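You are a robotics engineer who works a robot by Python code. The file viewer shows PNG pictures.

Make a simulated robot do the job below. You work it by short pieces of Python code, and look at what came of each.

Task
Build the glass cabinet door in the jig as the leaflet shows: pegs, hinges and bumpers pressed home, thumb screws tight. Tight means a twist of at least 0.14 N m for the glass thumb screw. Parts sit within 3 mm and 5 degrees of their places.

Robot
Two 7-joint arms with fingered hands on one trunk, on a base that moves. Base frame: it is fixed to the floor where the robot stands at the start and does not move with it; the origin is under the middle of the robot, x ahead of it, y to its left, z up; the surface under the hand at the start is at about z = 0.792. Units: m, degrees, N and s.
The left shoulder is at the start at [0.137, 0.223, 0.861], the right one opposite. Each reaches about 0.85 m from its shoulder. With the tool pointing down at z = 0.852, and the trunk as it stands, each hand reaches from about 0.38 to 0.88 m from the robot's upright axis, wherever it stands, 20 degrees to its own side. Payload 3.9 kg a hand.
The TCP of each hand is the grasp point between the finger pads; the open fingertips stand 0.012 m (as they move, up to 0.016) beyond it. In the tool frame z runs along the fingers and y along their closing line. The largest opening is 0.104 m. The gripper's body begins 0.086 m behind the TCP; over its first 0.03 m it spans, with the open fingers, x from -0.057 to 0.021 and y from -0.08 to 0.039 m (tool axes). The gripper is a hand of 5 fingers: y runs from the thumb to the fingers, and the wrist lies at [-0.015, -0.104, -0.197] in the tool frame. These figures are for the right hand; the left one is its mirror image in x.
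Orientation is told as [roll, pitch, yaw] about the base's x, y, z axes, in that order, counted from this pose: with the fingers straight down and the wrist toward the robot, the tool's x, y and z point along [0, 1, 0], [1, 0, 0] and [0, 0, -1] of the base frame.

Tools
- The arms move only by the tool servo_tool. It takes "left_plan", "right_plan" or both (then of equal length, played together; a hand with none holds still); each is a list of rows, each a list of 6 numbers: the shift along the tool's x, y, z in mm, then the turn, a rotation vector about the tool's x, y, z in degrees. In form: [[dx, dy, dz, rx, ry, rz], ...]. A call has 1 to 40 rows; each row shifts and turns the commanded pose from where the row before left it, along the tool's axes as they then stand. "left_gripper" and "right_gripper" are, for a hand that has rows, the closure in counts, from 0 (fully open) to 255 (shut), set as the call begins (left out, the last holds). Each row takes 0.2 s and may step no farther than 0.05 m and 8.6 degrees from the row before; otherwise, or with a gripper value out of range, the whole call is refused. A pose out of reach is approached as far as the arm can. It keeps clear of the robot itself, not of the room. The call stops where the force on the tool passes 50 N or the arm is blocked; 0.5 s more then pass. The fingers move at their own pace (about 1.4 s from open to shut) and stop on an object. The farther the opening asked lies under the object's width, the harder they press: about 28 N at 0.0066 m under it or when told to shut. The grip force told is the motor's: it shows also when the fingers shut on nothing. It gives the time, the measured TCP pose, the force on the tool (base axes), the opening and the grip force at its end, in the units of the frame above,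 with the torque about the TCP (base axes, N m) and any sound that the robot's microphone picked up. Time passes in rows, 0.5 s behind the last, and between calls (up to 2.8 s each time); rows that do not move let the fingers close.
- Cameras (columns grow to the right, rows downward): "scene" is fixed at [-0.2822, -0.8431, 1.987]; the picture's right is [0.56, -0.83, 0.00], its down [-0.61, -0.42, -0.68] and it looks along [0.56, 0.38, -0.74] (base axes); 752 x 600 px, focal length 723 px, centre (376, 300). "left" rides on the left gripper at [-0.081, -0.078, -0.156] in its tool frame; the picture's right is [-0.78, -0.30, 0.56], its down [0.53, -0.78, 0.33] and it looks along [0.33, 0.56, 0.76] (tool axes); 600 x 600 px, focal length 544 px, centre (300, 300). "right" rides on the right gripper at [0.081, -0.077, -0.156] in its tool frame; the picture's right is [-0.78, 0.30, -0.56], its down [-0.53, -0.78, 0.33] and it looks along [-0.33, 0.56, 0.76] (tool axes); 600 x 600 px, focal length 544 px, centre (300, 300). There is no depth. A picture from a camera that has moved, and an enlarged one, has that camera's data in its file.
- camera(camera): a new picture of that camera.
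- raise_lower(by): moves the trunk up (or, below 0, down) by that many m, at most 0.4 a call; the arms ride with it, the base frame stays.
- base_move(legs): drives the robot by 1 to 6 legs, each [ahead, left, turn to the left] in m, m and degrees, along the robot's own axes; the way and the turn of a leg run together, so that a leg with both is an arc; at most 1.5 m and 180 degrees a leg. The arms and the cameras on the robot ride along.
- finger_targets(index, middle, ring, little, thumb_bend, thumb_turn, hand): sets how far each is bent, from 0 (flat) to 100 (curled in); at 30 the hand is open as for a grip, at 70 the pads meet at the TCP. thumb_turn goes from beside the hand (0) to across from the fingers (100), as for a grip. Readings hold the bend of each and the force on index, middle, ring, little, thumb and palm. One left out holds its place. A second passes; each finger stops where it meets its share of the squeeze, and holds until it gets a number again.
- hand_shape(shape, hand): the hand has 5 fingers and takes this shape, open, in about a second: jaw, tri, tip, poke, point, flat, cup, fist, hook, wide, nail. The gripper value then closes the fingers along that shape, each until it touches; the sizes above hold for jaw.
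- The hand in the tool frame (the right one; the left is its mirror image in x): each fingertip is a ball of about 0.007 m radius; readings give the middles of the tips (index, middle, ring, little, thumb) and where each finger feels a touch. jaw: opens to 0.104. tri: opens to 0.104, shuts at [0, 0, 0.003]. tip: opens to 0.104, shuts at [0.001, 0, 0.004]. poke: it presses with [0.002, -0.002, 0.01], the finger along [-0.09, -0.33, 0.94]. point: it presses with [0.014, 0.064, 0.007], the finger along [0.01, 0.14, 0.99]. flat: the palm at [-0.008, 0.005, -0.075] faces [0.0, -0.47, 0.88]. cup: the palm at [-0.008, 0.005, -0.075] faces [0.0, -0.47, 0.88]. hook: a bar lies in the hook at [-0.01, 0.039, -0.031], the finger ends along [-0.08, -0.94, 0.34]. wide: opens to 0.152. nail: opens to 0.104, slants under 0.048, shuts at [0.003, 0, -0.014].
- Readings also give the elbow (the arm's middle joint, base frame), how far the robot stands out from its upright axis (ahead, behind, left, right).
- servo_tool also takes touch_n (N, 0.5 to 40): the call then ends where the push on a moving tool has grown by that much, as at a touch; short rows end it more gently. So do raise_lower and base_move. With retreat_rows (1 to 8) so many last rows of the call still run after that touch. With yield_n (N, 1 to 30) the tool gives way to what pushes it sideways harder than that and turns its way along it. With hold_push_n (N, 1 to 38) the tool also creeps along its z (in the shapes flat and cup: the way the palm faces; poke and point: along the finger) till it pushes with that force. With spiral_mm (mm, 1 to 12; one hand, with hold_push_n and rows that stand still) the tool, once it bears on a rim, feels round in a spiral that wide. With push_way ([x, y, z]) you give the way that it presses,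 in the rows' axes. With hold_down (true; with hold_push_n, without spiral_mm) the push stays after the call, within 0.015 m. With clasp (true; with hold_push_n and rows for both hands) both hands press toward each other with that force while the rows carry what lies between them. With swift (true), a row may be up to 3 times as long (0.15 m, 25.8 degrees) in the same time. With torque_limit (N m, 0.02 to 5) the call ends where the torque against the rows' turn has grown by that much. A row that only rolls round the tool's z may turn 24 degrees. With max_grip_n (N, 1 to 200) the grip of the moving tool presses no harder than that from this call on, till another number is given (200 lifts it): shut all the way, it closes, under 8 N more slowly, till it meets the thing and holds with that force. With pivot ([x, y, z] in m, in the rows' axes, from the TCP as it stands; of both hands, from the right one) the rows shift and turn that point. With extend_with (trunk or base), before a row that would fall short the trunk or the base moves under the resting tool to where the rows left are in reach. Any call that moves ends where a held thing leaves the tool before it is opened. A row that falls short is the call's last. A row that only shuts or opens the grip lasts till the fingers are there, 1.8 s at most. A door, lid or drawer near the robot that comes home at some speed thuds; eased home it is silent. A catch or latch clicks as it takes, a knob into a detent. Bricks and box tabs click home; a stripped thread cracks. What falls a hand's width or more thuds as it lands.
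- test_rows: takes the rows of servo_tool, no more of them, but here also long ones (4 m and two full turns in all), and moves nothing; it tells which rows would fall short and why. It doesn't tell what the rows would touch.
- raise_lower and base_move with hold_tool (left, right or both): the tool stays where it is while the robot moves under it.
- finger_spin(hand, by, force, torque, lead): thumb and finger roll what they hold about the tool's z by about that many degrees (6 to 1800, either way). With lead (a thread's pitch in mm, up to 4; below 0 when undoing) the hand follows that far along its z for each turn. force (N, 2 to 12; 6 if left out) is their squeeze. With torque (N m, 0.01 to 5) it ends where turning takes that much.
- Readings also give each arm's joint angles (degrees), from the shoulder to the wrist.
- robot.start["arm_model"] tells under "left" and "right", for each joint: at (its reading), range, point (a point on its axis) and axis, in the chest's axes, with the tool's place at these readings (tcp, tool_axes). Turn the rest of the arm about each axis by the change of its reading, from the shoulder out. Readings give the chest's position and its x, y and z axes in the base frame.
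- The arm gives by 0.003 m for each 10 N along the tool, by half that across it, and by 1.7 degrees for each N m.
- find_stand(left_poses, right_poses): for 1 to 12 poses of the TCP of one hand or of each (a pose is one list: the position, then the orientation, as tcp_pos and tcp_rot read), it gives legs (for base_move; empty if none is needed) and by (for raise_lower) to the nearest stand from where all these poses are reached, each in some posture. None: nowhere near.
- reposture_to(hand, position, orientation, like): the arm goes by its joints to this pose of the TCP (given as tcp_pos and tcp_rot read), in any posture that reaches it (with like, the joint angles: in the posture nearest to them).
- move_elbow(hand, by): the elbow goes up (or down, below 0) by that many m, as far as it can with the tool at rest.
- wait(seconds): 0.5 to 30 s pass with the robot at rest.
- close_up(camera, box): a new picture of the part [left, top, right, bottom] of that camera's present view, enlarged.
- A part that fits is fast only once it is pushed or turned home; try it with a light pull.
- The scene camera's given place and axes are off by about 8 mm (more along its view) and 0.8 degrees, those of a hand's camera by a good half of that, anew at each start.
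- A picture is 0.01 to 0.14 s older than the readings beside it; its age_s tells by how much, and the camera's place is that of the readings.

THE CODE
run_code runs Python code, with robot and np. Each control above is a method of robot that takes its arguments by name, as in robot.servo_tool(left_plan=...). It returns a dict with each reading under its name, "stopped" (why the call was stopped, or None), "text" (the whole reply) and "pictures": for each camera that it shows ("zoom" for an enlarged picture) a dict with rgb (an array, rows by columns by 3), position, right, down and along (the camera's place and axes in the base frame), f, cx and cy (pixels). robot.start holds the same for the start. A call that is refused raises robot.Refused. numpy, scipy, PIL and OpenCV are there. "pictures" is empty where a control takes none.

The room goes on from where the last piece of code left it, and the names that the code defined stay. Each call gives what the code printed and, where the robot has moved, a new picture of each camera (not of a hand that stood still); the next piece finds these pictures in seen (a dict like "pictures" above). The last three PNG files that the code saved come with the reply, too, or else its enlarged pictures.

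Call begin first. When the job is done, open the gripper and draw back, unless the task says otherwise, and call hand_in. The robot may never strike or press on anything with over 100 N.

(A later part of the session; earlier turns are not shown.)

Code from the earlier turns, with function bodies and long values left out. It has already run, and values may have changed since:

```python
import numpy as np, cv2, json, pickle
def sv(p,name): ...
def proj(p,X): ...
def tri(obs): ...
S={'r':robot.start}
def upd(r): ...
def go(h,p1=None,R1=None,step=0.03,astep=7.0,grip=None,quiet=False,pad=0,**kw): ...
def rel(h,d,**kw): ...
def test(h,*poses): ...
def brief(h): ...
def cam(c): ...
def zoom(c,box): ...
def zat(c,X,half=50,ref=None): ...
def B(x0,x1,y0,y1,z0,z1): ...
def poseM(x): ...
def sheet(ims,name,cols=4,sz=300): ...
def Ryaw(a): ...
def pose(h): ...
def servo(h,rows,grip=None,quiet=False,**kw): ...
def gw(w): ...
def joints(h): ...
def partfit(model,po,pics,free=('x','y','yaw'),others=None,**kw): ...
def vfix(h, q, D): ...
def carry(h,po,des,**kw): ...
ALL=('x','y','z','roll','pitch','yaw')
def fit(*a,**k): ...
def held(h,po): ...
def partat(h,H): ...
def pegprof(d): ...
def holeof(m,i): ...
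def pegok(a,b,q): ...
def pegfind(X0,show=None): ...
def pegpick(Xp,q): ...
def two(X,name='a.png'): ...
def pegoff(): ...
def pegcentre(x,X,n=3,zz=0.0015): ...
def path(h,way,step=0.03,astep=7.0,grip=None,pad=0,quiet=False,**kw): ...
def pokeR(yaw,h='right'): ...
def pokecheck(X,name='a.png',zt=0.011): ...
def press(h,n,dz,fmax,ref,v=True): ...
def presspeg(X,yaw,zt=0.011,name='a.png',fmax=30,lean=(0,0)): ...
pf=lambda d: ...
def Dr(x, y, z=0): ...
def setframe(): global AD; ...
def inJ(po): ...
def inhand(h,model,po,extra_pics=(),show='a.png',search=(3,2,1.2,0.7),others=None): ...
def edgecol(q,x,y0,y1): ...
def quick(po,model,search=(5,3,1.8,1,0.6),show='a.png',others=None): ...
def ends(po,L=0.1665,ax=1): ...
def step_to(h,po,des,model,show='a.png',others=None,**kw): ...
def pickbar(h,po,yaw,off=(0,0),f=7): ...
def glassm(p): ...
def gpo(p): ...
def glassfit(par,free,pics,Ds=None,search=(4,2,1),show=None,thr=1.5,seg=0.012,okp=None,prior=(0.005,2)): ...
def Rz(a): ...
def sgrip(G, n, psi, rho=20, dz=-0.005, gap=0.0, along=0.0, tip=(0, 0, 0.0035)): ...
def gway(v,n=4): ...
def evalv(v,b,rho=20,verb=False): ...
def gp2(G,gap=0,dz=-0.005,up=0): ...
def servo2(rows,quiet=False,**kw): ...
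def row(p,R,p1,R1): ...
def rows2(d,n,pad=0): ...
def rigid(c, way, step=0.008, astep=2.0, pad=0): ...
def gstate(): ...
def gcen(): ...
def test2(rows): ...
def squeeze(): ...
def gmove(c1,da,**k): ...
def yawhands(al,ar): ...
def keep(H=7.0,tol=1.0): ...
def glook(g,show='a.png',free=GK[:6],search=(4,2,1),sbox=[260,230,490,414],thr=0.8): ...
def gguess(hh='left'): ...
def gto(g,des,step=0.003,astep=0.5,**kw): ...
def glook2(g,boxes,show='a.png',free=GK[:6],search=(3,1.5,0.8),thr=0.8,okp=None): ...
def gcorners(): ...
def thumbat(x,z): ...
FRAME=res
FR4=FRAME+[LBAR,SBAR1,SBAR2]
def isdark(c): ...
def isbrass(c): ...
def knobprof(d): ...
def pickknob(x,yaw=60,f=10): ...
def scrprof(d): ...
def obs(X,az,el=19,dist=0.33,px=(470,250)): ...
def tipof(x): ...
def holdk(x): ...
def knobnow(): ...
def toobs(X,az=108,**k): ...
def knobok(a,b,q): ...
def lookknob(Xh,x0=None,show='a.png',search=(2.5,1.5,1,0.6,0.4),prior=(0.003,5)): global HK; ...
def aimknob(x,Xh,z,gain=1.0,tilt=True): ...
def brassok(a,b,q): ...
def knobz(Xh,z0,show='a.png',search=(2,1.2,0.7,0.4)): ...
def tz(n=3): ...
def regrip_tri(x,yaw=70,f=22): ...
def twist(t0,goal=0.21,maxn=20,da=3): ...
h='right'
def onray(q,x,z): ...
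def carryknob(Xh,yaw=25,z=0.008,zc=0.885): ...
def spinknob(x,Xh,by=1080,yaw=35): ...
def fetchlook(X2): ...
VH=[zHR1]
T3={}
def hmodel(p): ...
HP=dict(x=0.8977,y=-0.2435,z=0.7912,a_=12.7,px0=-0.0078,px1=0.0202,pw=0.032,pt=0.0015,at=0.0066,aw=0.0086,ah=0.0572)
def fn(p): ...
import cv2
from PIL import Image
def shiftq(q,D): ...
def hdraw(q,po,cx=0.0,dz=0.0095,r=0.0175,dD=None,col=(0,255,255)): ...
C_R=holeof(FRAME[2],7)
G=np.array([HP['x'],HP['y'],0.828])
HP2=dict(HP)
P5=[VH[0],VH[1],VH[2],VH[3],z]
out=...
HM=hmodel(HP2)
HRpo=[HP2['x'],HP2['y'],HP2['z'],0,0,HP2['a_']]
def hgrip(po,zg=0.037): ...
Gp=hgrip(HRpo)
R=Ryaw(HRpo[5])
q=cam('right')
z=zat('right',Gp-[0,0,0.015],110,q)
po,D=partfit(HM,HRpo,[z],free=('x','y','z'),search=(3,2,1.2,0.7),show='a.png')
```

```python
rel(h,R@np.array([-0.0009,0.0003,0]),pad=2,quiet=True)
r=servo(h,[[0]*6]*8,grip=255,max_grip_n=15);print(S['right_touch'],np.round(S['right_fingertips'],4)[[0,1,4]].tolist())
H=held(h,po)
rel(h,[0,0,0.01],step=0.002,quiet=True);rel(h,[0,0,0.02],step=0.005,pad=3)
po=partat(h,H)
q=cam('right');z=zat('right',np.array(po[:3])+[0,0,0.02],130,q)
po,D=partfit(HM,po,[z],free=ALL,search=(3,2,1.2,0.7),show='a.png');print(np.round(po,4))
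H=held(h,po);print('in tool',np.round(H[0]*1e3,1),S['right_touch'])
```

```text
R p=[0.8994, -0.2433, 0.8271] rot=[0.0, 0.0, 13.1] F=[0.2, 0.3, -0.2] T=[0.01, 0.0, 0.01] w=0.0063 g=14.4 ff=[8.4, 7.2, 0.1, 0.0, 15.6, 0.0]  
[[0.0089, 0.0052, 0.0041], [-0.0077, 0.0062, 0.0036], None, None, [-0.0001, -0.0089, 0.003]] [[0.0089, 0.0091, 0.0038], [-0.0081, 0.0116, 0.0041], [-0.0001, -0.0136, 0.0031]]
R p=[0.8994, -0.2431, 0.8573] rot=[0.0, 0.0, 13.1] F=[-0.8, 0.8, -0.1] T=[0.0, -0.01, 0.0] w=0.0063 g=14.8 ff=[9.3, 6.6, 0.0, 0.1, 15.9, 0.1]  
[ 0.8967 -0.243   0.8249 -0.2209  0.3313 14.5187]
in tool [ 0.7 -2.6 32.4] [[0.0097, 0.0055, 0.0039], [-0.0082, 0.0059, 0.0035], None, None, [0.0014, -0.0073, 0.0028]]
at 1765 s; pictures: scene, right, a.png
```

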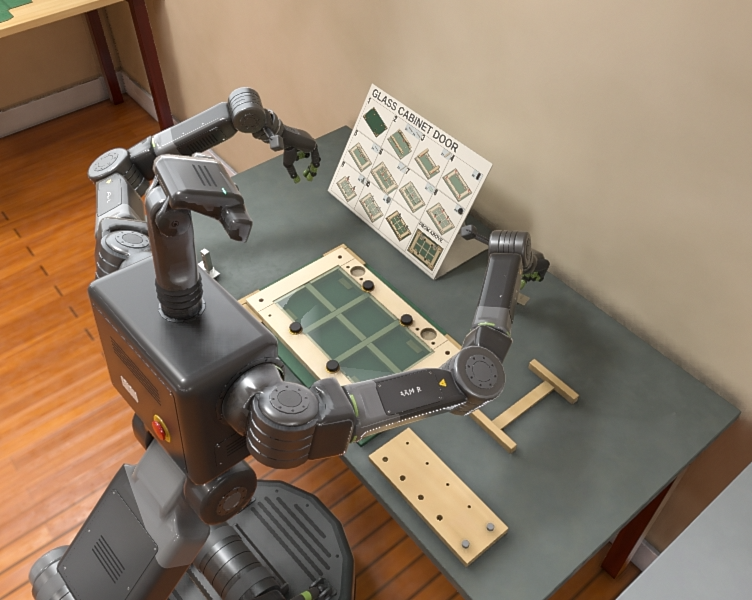

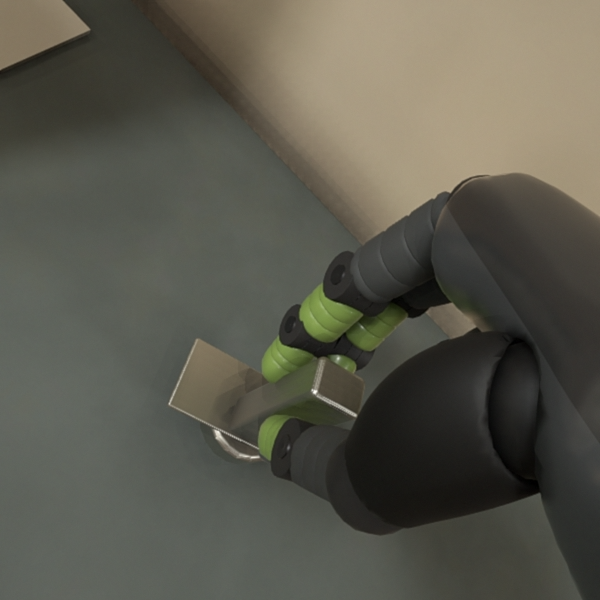

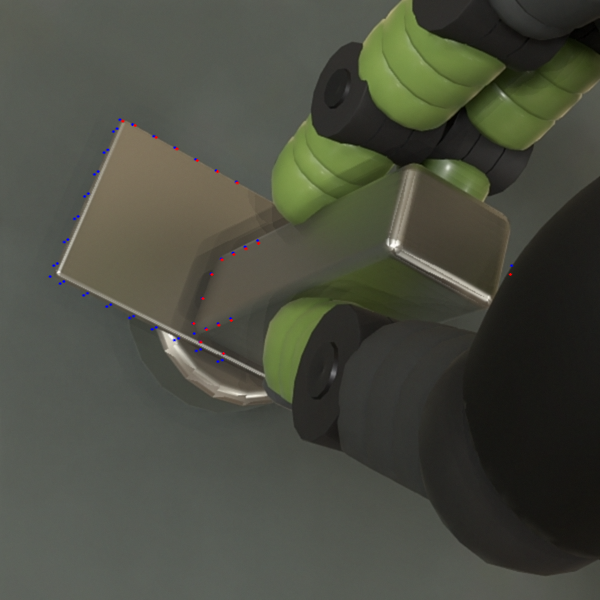

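```python
H=(np.array([0.0,-0.0015,0.0365]),H[1])
p,_=pose(h)
way=[(np.r_[p[:2],0.895],None),(np.array([0.80,-0.25,0.90]),Ryaw(70)),(np.array([0.73,-0.23,0.90]),Ryaw(130)),(C_R+[0.004,0,0.075],Ryaw(178))]
t=test(h,*[(a,pose(h)[1] if b is None else b) for a,b in way])
if 'every row' in t['text']: path(h,way,step=0.02,astep=6,pad=2);joints(h)
for az in (100,115,130,145,160):
    P,rp=obs(C_R+[0,0,0.012],az,el=21,dist=0.33);t=test('left',(np.array([0.65,0.1,0.92]),[0,-20,-40]),(P+[0,0,0.03],rp),(P,rp));print(az,np.round(P,3),np.round(rp),t['text'][:120].replace('\n',' '))
```

```text
test 23 every row is in reach
right fingertips at the last pose, as now bent (base frame): [[0.601, -0.385, 0.881], [0.607, -0.368, 0.882], [0.625, -0.356, 0.952], [0.631, -0.345, 0.957], [0.626, -0.384, 0.883]]
R p=[0.694, -0.1948, 0.887] rot=[0.1, 0.1, 177.9] F=[0.5, 0.3, -0.4] T=[-0.01, 0.02, -0.01] w=0.0057 g=15.0 ff=[9.6, 5.6, 0.0, 0.0, 15.6, 0.0]  
right [95.1, 8.4, -92.3, 48.0, 118.2, -113.3, -130.4] elbow [ 0.561 -0.372  1.1  ]
test 12 every row is in reach
left fingertips at the last pose, as now bent (base frame): [[0.694, -0.256, 0.871], [0.711, -0.259, 0.871], [0.735, -0.21, 0.905], [0.746, -0.206, 0.91], [0.706, -0.236, 0.855]]
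100 [ 0.743 -0.042  0.866] [  0. -38. -82.] every row is in reach left fingertips at the last pose, as now bent (base frame): [[0.694, -0.256, 0.871], [0.711, -0.25
test 11 every row is in reach
left fingertips at the last pose, as now bent (base frame): [[0.659, -0.239, 0.87], [0.677, -0.237, 0.871], [0.687, -0.184, 0.905], [0.697, -0.177, 0.91], [0.666, -0.217, 0.855]]
115 [ 0.702 -0.034  0.866] [  0. -38. -67.] every row is in reach left fingertips at the last pose, as now bent (base frame): [[0.659, -0.239, 0.87], [0.677, -0.237
test 9 every row is in reach
left fingertips at the last pose, as now bent (base frame): [[0.622, -0.232, 0.87], [0.639, -0.225, 0.87], [0.634, -0.171, 0.904], [0.643, -0.162, 0.909], [0.622, -0.208, 0.854]]
130 [ 0.66  -0.036  0.866] [  0. -38. -52.] every row is in reach left fingertips at the last pose, as now bent (base frame): [[0.622, -0.232, 0.87], [0.639, -0.225
test 10 every row is in reach
left fingertips at the last pose, as now bent (base frame): [[0.584, -0.234, 0.87], [0.599, -0.223, 0.87], [0.58, -0.172, 0.904], [0.586, -0.161, 0.909], [0.578, -0.211, 0.854]]
145 [ 0.62  -0.05   0.866] [  0. -38. -37.] every row is in reach left fingertips at the last pose, as now bent (base frame): [[0.584, -0.234, 0.87], [0.599, -0.223
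test 10 every row is in reach
left fingertips at the last pose, as now bent (base frame): [[0.548, -0.246, 0.87], [0.559, -0.232, 0.87], [0.528, -0.187, 0.904], [0.531, -0.175, 0.909], [0.537, -0.225, 0.854]]
160 [ 0.585 -0.073  0.866] [  0. -38. -22.] every row is in reach left fingertips at the last pose, as now bent (base frame): [[0.548, -0.246, 0.87], [0.559, -0.232
at 1771 s; pictures: scene, right
```

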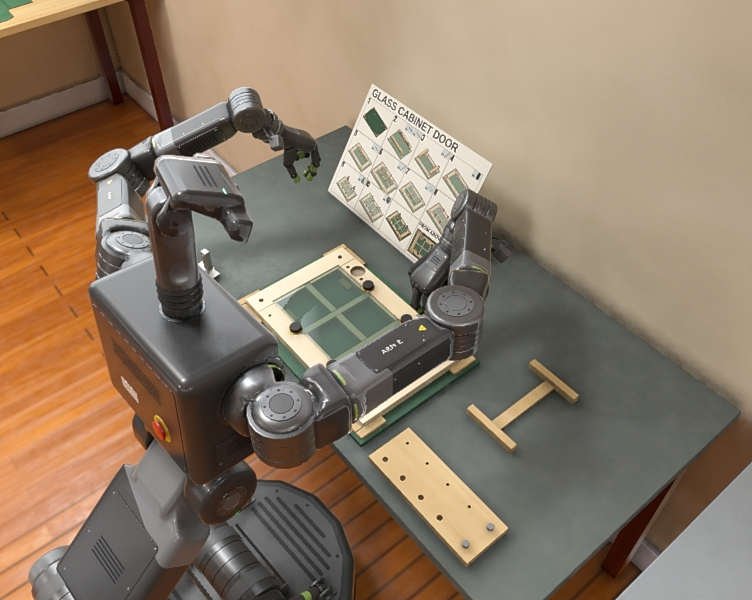

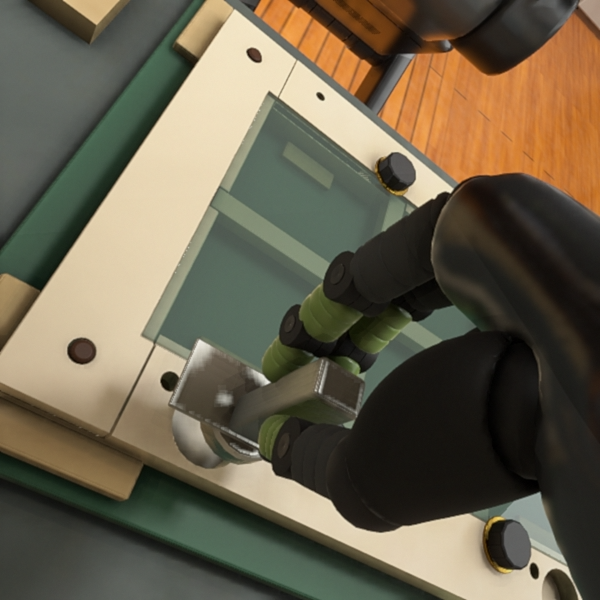

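```python
po=partat(h,H);Xc=np.array(po[:3])
def toobs2(X,az,el=19,dist=0.33,px=(470,250)):
    P,rp=obs(X,az,el=el,dist=dist,px=px);p,_=pose('left')
    zz=max(p[2],P[2]+0.03)
    way=[(np.r_[(p[:2]+P[:2])/2,(zz+P[2]+0.03)/2],rp),(P+[0,0,0.02],rp),(P,rp)]
    t=test('left',*way)
    if 'every row' in t['text'] and P[2]>0.843: path('left',way,grip=gw(0.012),pad=1,quiet=True);joints('left');return True
    print('no',P);return False
VS=[]
for az in (95,165,135):
    if toobs2(Xc+[0,0,0.005],az,el=12):
        q=cam('left');VS.append(zat('left',Xc+[0,0,0.015],85,q))
sheet(VS,'a.png',2,700)
```

```text
test 17 every row is in reach
left fingertips at the last pose, as now bent (base frame): [[0.71, -0.26, 0.881], [0.727, -0.264, 0.881], [0.755, -0.212, 0.907], [0.768, -0.209, 0.911], [0.723, -0.243, 0.862]]
left [59.1, 20.9, -35.1, 50.2, 122.8, -79.8, -86.2] elbow [0.461 0.202 0.933]
test 12 every row is in reach
left fingertips at the last pose, as now bent (base frame): [[0.534, -0.251, 0.882], [0.544, -0.236, 0.882], [0.505, -0.192, 0.908], [0.506, -0.179, 0.912], [0.523, -0.233, 0.863]]
left [-7.7, 12.0, -32.1, 140.5, -20.8, -41.4, 20.3] elbow [0.148 0.139 0.789]
test 6 every row is in reach
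left fingertips at the last pose, as now bent (base frame): [[0.61, -0.228, 0.883], [0.626, -0.219, 0.883], [0.615, -0.162, 0.908], [0.622, -0.151, 0.912], [0.61, -0.206, 0.864]]
left [33.7, 55.6, -49.7, 120.1, 43.1, -7.9, 12.8] elbow [0.301 0.349 0.936]
at 1782 s; pictures: scene, left, a.png
```

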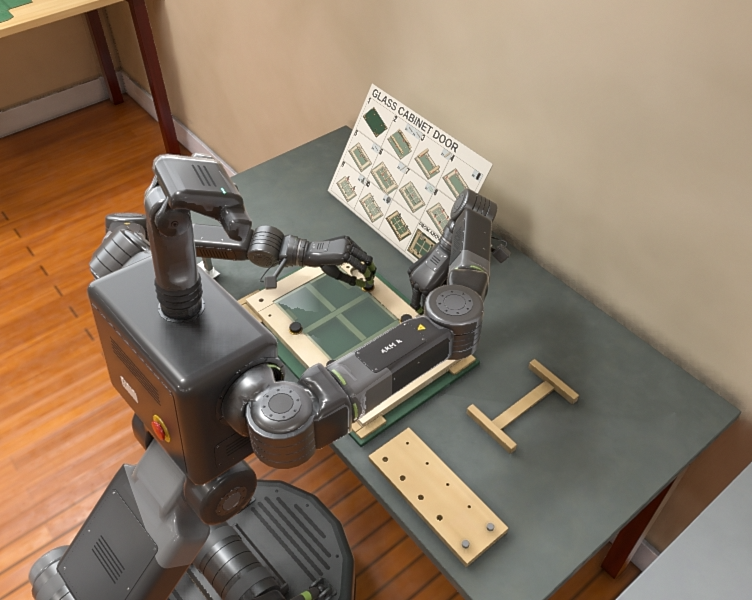

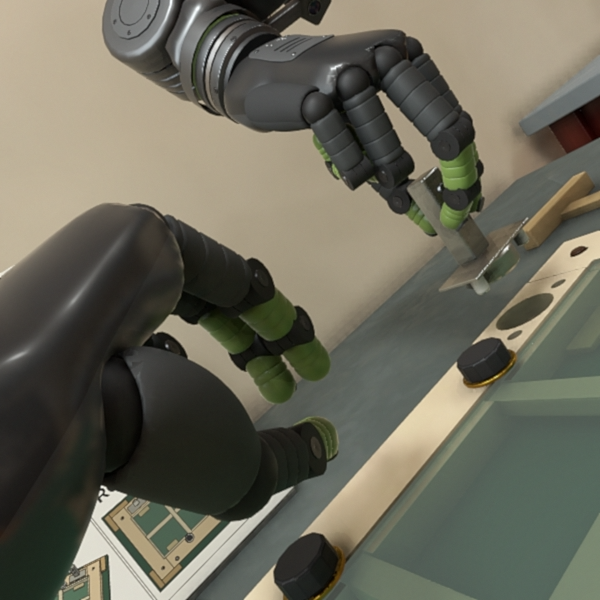

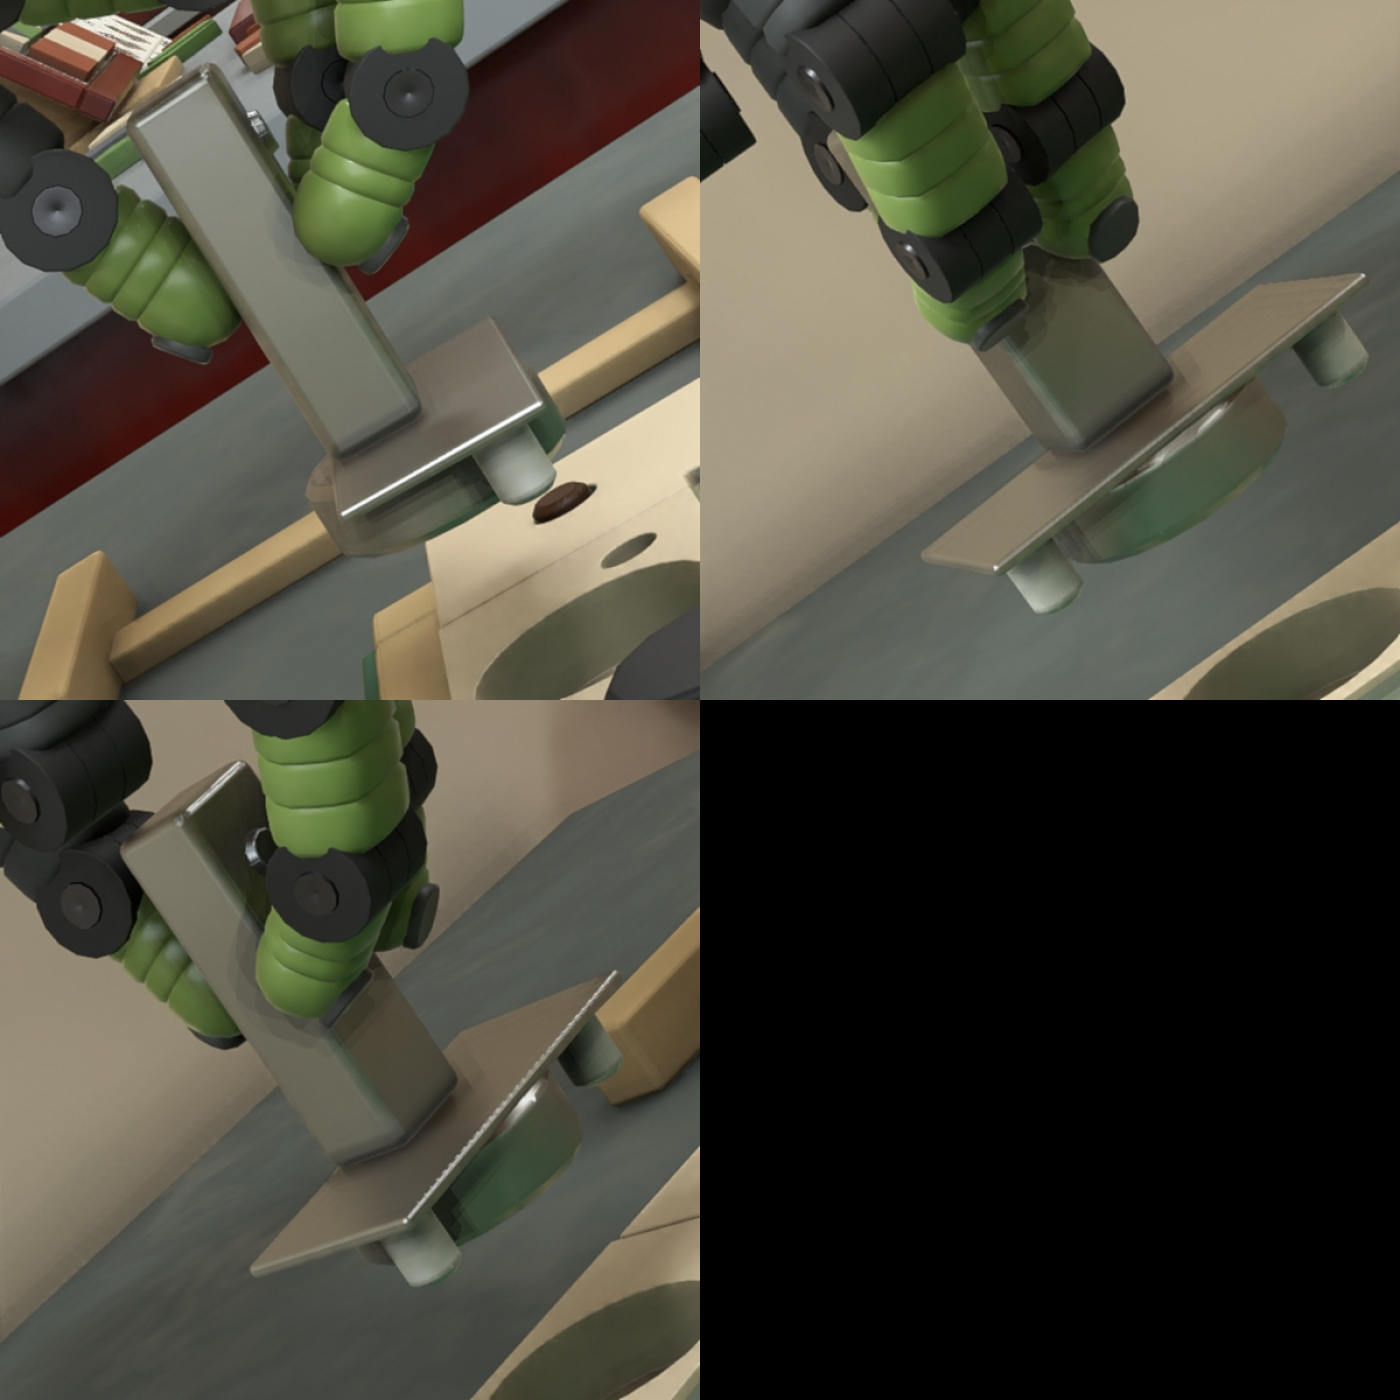

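```python
po0=partat(h,H);print(np.round(po0,4))
qr=cam('right');zr=zat('right',np.array(po0[:3])+[0,0,0.02],130,qr)
def fnp(p): return [([p['x'],p['y'],p['z'],p['a_r'],p['a_p'],p['a_']],hmodel(p))]
PP_=dict(HP2);PP_.update(x=po0[0],y=po0[1],z=po0[2],a_r=po0[3],a_p=po0[4],a_=po0[5])
out=fit(fnp,PP_,['x','y','z','a_','a_r','a_p'],VS+[zr],search=(4,3,2,1.2,0.7,0.4),sig=(0.001,0.15),show='a.png',verbose=True)
po=[out[k] for k in ('x','y','z','a_r','a_p','a_')]
def hdraw(q,po,cx=0.0,dz=0.0095,r=0.0175,dD=None,col=(0,255,255),dl=0.009,dr=0.004,dx=0.0096,dy=0.025):
    im=np.ascontiguousarray(q['rgb']).copy();t,R=poseM(po)
    if dD is not None: t=t+dD
    def pl(P,c,closed=True):
        uv=np.array([np.array(proj(q,t+R@p)).ravel()[:2] for p in P]);cv2.polylines(im,[np.round(uv*16).astype(np.int32)],closed,c,1,cv2.LINE_AA,4)
    a=np.linspace(0,2*np.pi,48,endpoint=False)
    for z in (0,-dz): pl(np.c_[cx+r*np.cos(a),r*np.sin(a),z+0*a],col)
    for s in (-1,1): pl(np.c_[cx+dx+dr*np.cos(a),s*dy+dr*np.sin(a),-dl+0*a],(255,255,0))
    for b in HM['add']:
        pl(np.array([[b[0],b[1],b[5]],[b[3],b[1],b[5]],[b[3],b[4],b[5]],[b[0],b[4],b[5]]]),(255,0,0))
    q2=dict(q);q2['rgb']=im;return q2
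sheet([hdraw(q,po,cx=0.0035,r=0.0172,dD=-D[:3]) for q,D in zip(VS+[zr],out['_D'])],'b.png',2,750)
```

```text
[  0.6955  -0.1949   0.8505  -0.1501   0.3986 179.3637]
fit n= [51, 95, 102, 17] rms 0.41 x=0.6984(0.6) y=-0.1969(0.6) z=0.8508(0.6) a_=184.06(0.32) a_r=1.73(0.15) a_p=2.84(0.17)
 view shifts [[-1.22, 0.57, -0.91, 0.03, 0.01, -0.08], [0.32, 0.46, 0.64, 0.04, -0.03, -0.0], [0.11, -0.05, 0.7, -0.07, -0.05, 0.03], [0.76, -0.97, -0.42, -0.02, 0.0, -0.0]]
at 1782 s; pictures: a.png, b.png
```

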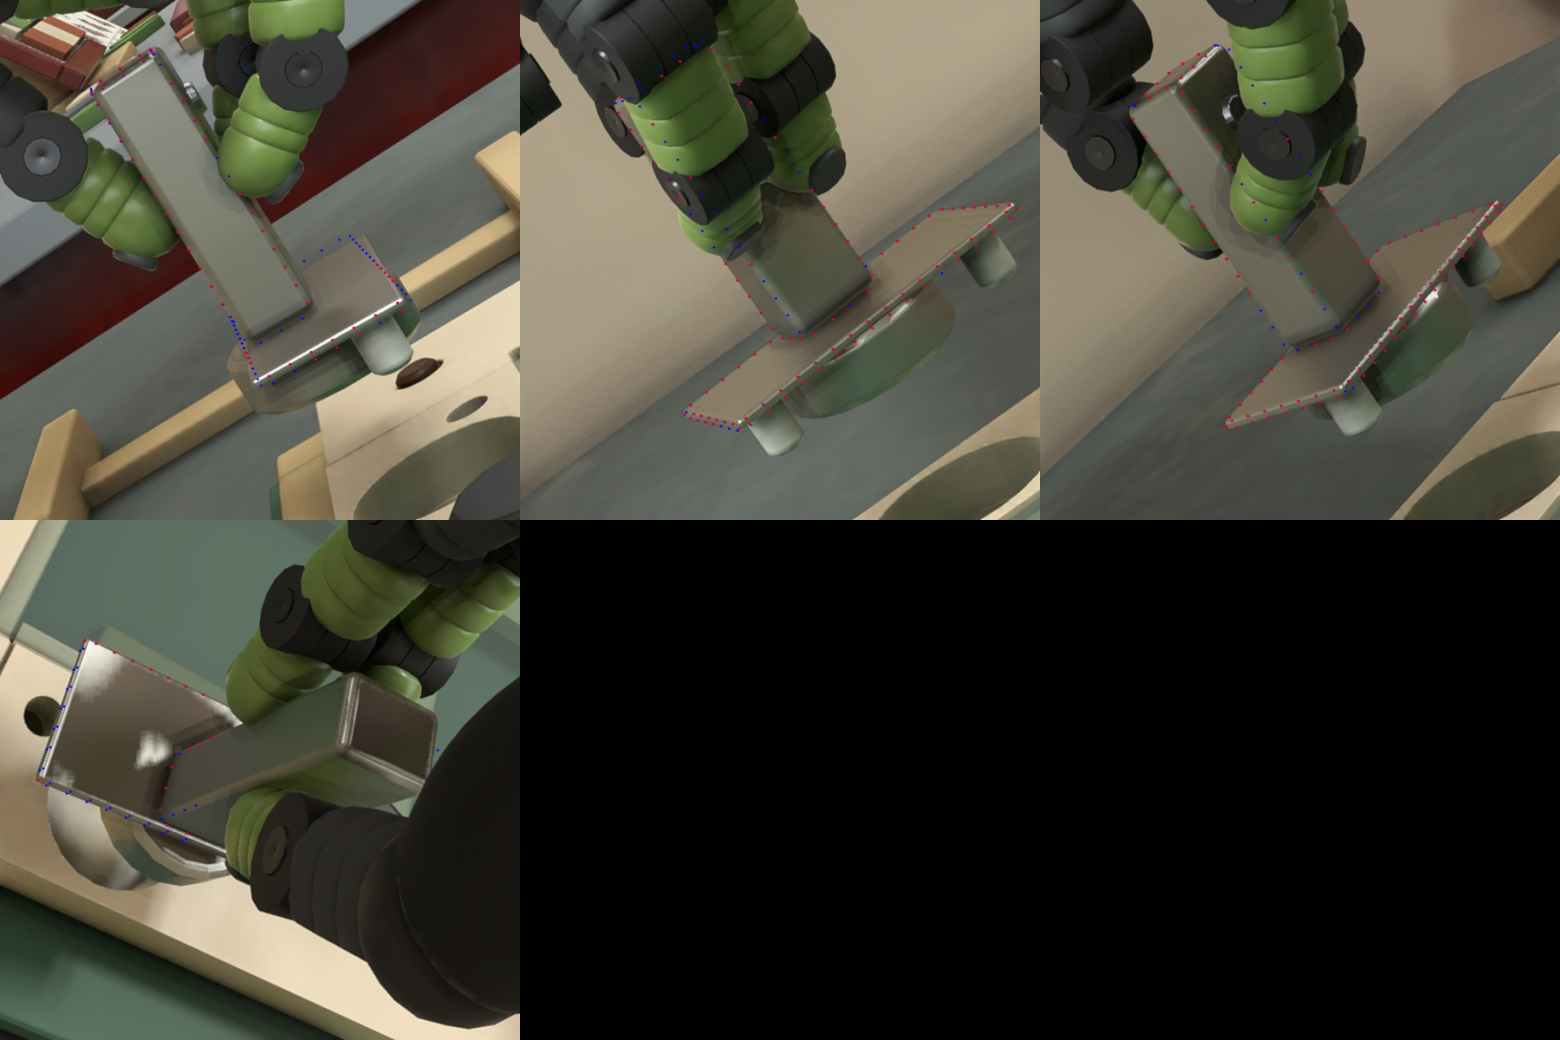

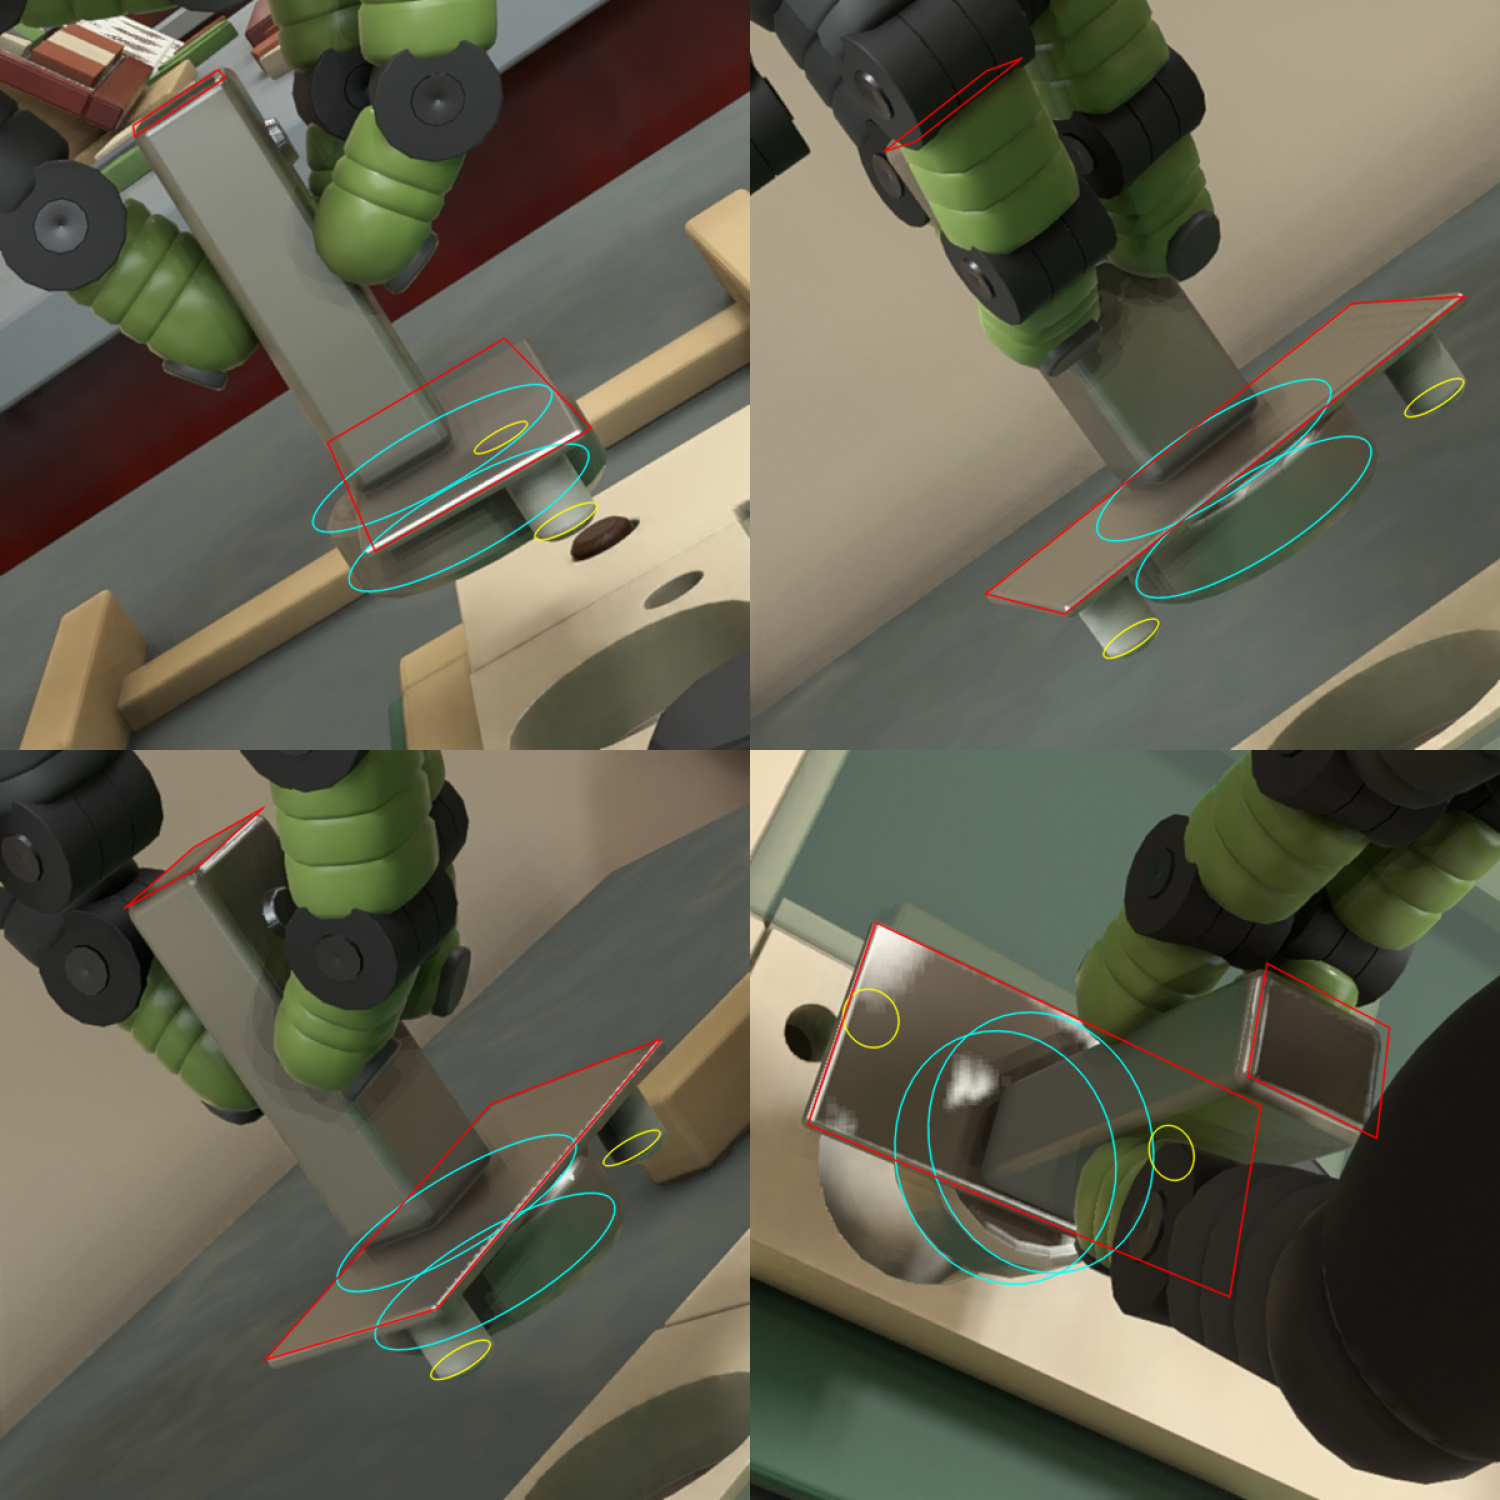

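```python
s=600/700
pts={'LN':[(0,543,403),(1,295,571),(2,405,520)],'LF':[(0,342,516),(1,220,553),(2,250,570)],'RN':[(0,492,317),(1,664,274),(2,615,270)],'RF':[(1,558,285),(2,462,330)],
'dL':[(0,529,487),(1,360,595),(2,434,567)],'dR':[(1,645,370),(2,595,370)],'aLN':[(0,207,68),(2,181,118)],'aLF':[(0,131,118),(2,121,146)]}
for k,v in pts.items():
    o=tri([(VS[i],a*s,b*s) for i,a,b in v]);T3[k]=o[0];print(k,np.round(o[0],4),np.round(o[1],1).tolist())
from scipy.optimize import least_squares
loc={'LN':(0.0205,-0.0318,0.0015),'LF':(-0.0073,-0.0318,0.0015),'RN':(0.0205,0.0318,0.0015),'RF':(-0.0073,0.0318,0.0015),'aLN':(0.006,-0.008,0.0572),'aLF':(-0.006,-0.008,0.0572)}
def res(x):
    t,R=poseM(x[:6]);o=[]
    L=dict(loc);L['dL']=(x[6],-x[7],x[8]);L['dR']=(x[6],x[7],x[8])
    for k,v in pts.items():
        for i,a,b in v: o+=list(np.array(proj(VS[i],t+R@np.array(L[k])+x[9+3*i:12+3*i])).ravel()[:2]-[a*s,b*s])
    return np.r_[o,x[9:]/0.001]
sol=least_squares(res,np.r_[po,0.013,0.025,-0.009,np.zeros(9)],x_scale=[1e-3]*3+[1]*3+[1e-3]*12);print(np.round(sol.x,4),np.round(sol.fun,1))
po=list(sol.x[:6])
sheet([hdraw(q,po,cx=sol.x[6]-0.0096,r=0.0172,dD=sol.x[9+3*i:12+3*i],dl=-sol.x[8]) for i,q in enumerate(VS)]+[hdraw(zr,po,cx=sol.x[6]-0.0096,r=0.0172)],'b.png',2,750)
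```

```text
LN [ 0.6775 -0.1679  0.8498] [[7.1, 6.0], [-0.9, -4.9], [-3.4, -2.6]]
LF [ 0.7053 -0.1657  0.8511] [[8.6, 7.0], [0.4, -4.0], [-5.9, -4.1]]
RN [ 0.6791 -0.2299  0.8518] [[-3.4, -0.8], [-1.1, 4.1], [3.4, -2.2]]
RF [ 0.7068 -0.2278  0.853 ] [[0.6, 1.1], [-0.7, -1.0]]
dL [ 0.685  -0.1746  0.8396] [[6.1, 5.2], [-0.6, -3.8], [-3.0, -2.6]]
dR [ 0.6878 -0.2245  0.8406] [[0.2, 0.3], [-0.2, -0.2]]
aLN [ 0.6895 -0.1877  0.9078] [[6.0, 7.9], [-5.6, -8.2]]
aLF [ 0.7012 -0.1872  0.9086] [[4.7, 6.2], [-4.3, -6.3]]
[  0.6993  -0.1967   0.8508   1.8456   3.227  182.7041   0.014    0.0248  -0.0091  -0.0001   0.0025   0.0018  -0.      -0.0012  -0.0008   0.0002  -0.0014  -0.001 ] [  5.1   0.   -3.1   0.9  -2.9   3.6   3.7  -0.5   1.8  -2.8  -2.8  -2.6 -13.3  -4.7   0.9   3.6   2.2   0.8   5.7  -3.8   0.   -2.4   3.3  -1.   -1.8  -0.1  -2.    1.4  -3.2   1.8   0.5   0.2   1.
   2.6   2.3  -2.4  -1.8   3.2   2.8   0.8  -0.1   2.5   1.8  -0.   -1.2  -0.8   0.2  -1.4  -1. ]
at 1782 s; pictures: b.png
```

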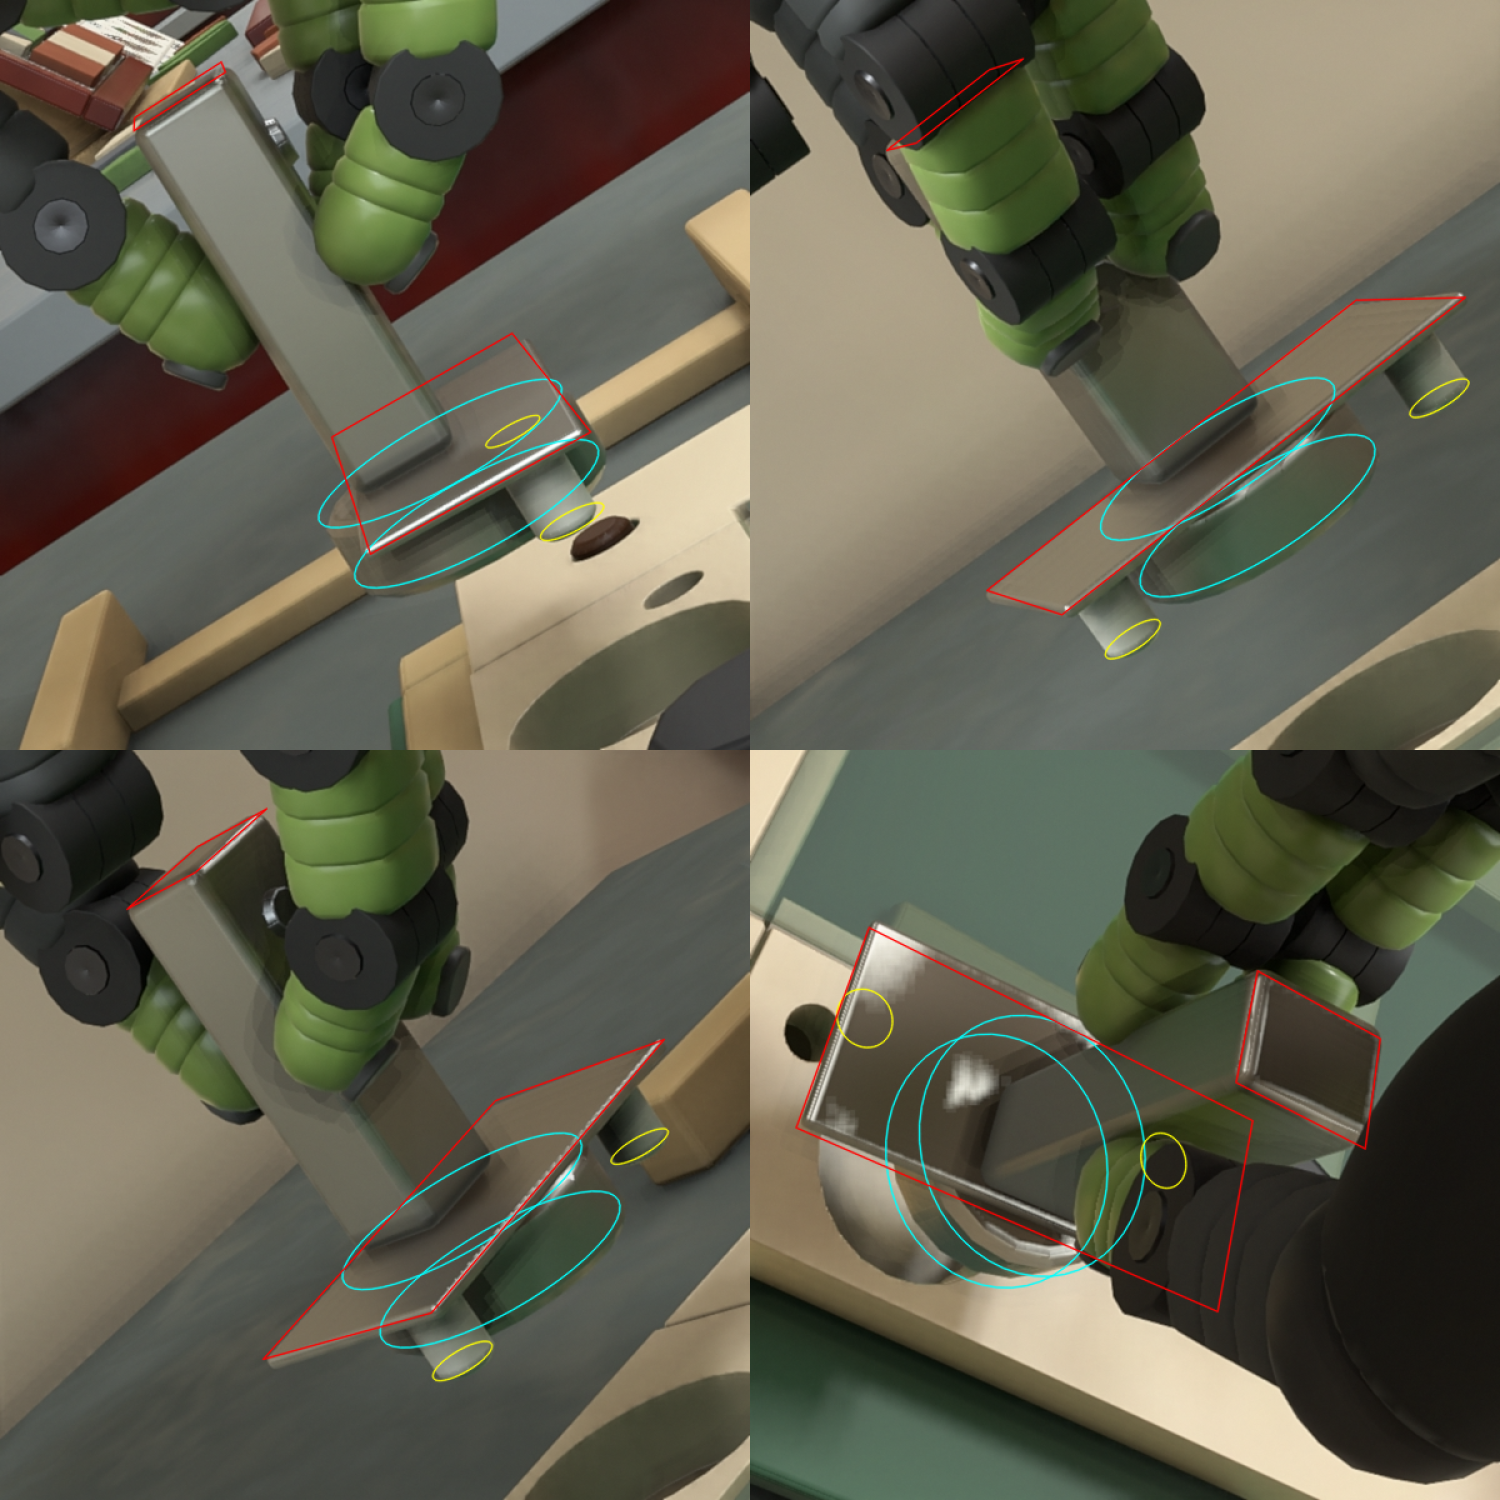

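```python
a=zoom('right',[150,320,380,480]);print(np.round(S['right_fingertips'],4)[[0,1,4]].tolist(),S['right_touch'])
upd(robot.wait(seconds=6))
b=zoom('right',[150,320,380,480]);print(np.round(S['right_fingertips'],4)[[0,1,4]].tolist(),S['right_touch'],brief(h))
A=a['rgb'].astype(float).mean(2);Bb=b['rgb'].astype(float).mean(2)
Image.fromarray(np.uint8(np.dstack([A,Bb,Bb]))).save('a.png')
q=cam('left');zl=zat('left',Xc+[0,0,0.015],85,q)
A=VS[2]['rgb'].astype(float).mean(2);Bb=zl['rgb'].astype(float).mean(2)
Image.fromarray(np.uint8(np.dstack([A,Bb,Bb]))).save('b.png')
```

```text
[[0.0097, 0.0074, 0.0035], [-0.0075, 0.0113, 0.0039], [0.0013, -0.0136, 0.0027]] [[0.0095, 0.0042, 0.0043], [-0.008, 0.0064, 0.0045], None, None, [0.0009, -0.0091, 0.0031]]
[[0.0097, 0.0095, 0.0044], [-0.0083, 0.0095, 0.0039], [0.0003, -0.0133, 0.0035]] [[0.0083, 0.0044, 0.004], [-0.0089, 0.0061, 0.0045], None, None, [0.0005, -0.0086, 0.0029]] R p=[0.694, -0.1948, 0.887] rot=[0.1, 0.1, 177.9] F=[-0.8, 0.3, -1.1] T=[-0.01, 0.01, -0.01] w=0.0064 g=14.8 ff=[8.8, 6.7, 0.1, 0.1, 15.4, 0.1]
at 1788 s; pictures: scene, a.png, b.png
```

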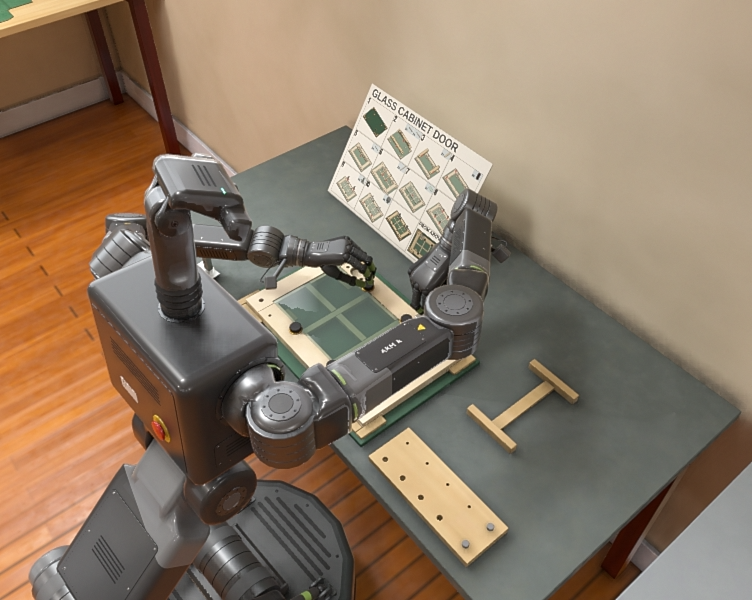

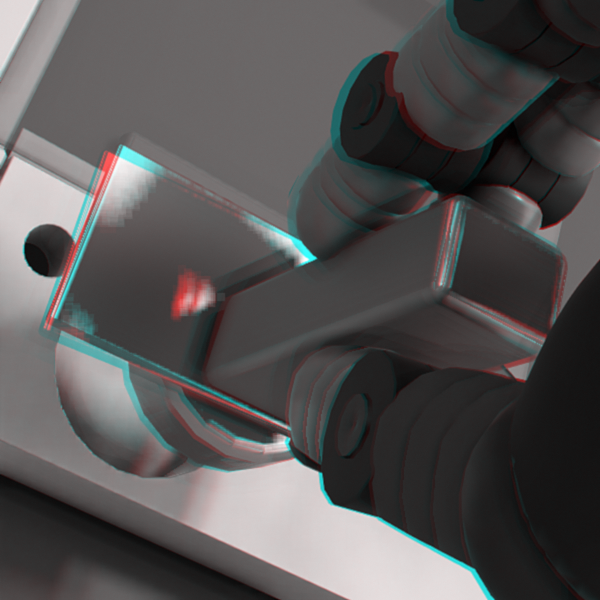

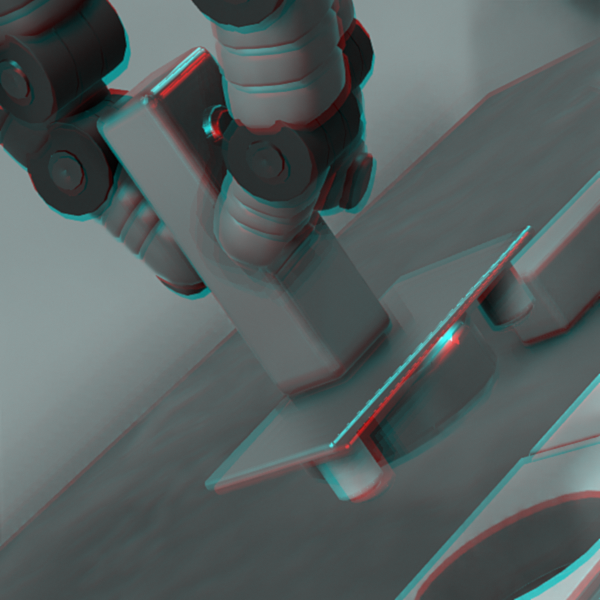

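```python
CX=0.004
HM={'add':[B(HP2['px0']-CX,HP2['px1']-CX,-0.032,0.032,0,0.0015),B(-0.0064-CX,0.0064-CX,-0.0086,0.0086,0.0015,0.0574)],'sub':[],'holes':[]}
def recentre(po):
    t,R=poseM(po);return list(t+R@[CX,0,0])+list(po[3:6])
po=recentre(po)
def hlook(hh,C,guess,show='a.png',search=(3,2,1.2,0.7,0.4),dump='b.png'):
    oh='left' if hh=='right' else 'right'
    qr=cam(hh);ql=cam(oh);X=np.array(guess[:3])
    zr=zat(hh,X+[0,0,0.015],130,qr);zl=zat(oh,X+[0,0,0.012],85,ql)
    po,D=partfit(HM,guess,[zr,zl,qr,ql],free=ALL,others=FR4,search=search,show=show)
    if dump: sheet([hdraw(q,po,r=0.0172,dz=0.0105,dD=-d[:3]) for q,d in zip([zr,zl],D)],dump,2,700)
    t,R=poseM(po);b=t+R@[0,0,-0.0105]
    print('cup bottom - hole',np.round((b-C)*1e3,2),'tilt',np.round(po[3:5],1),'yaw',round((po[5]-FRAME[2][0][5]+180)%360-180,1));return po
des=list(C_R+[0,0,0.0105+0.006])+[0,0,FRAME[2][0][5]]
r=carry(h,po,des,step=0.005,astep=2,pad=2);joints(h)
po=hlook(h,C_R,des,show=None)
```

```text
R p=[0.6915, -0.193, 0.8654] rot=[-1.5, -3.4, 174.9] F=[-1.2, -0.6, -0.2] T=[0.01, -0.03, 0.02] w=0.0059 g=14.7 ff=[9.2, 6.6, 0.1, 0.0, 15.8, 0.0]  
right [91.6, 7.3, -91.4, 43.3, 118.9, -113.1, -131.2] elbow [ 0.56  -0.367  1.086]
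cup bottom - hole [-1.58  3.24  7.65] tilt [-1.3 -0.5] yaw -0.5
at 1790 s; pictures: scene, right, b.png
```

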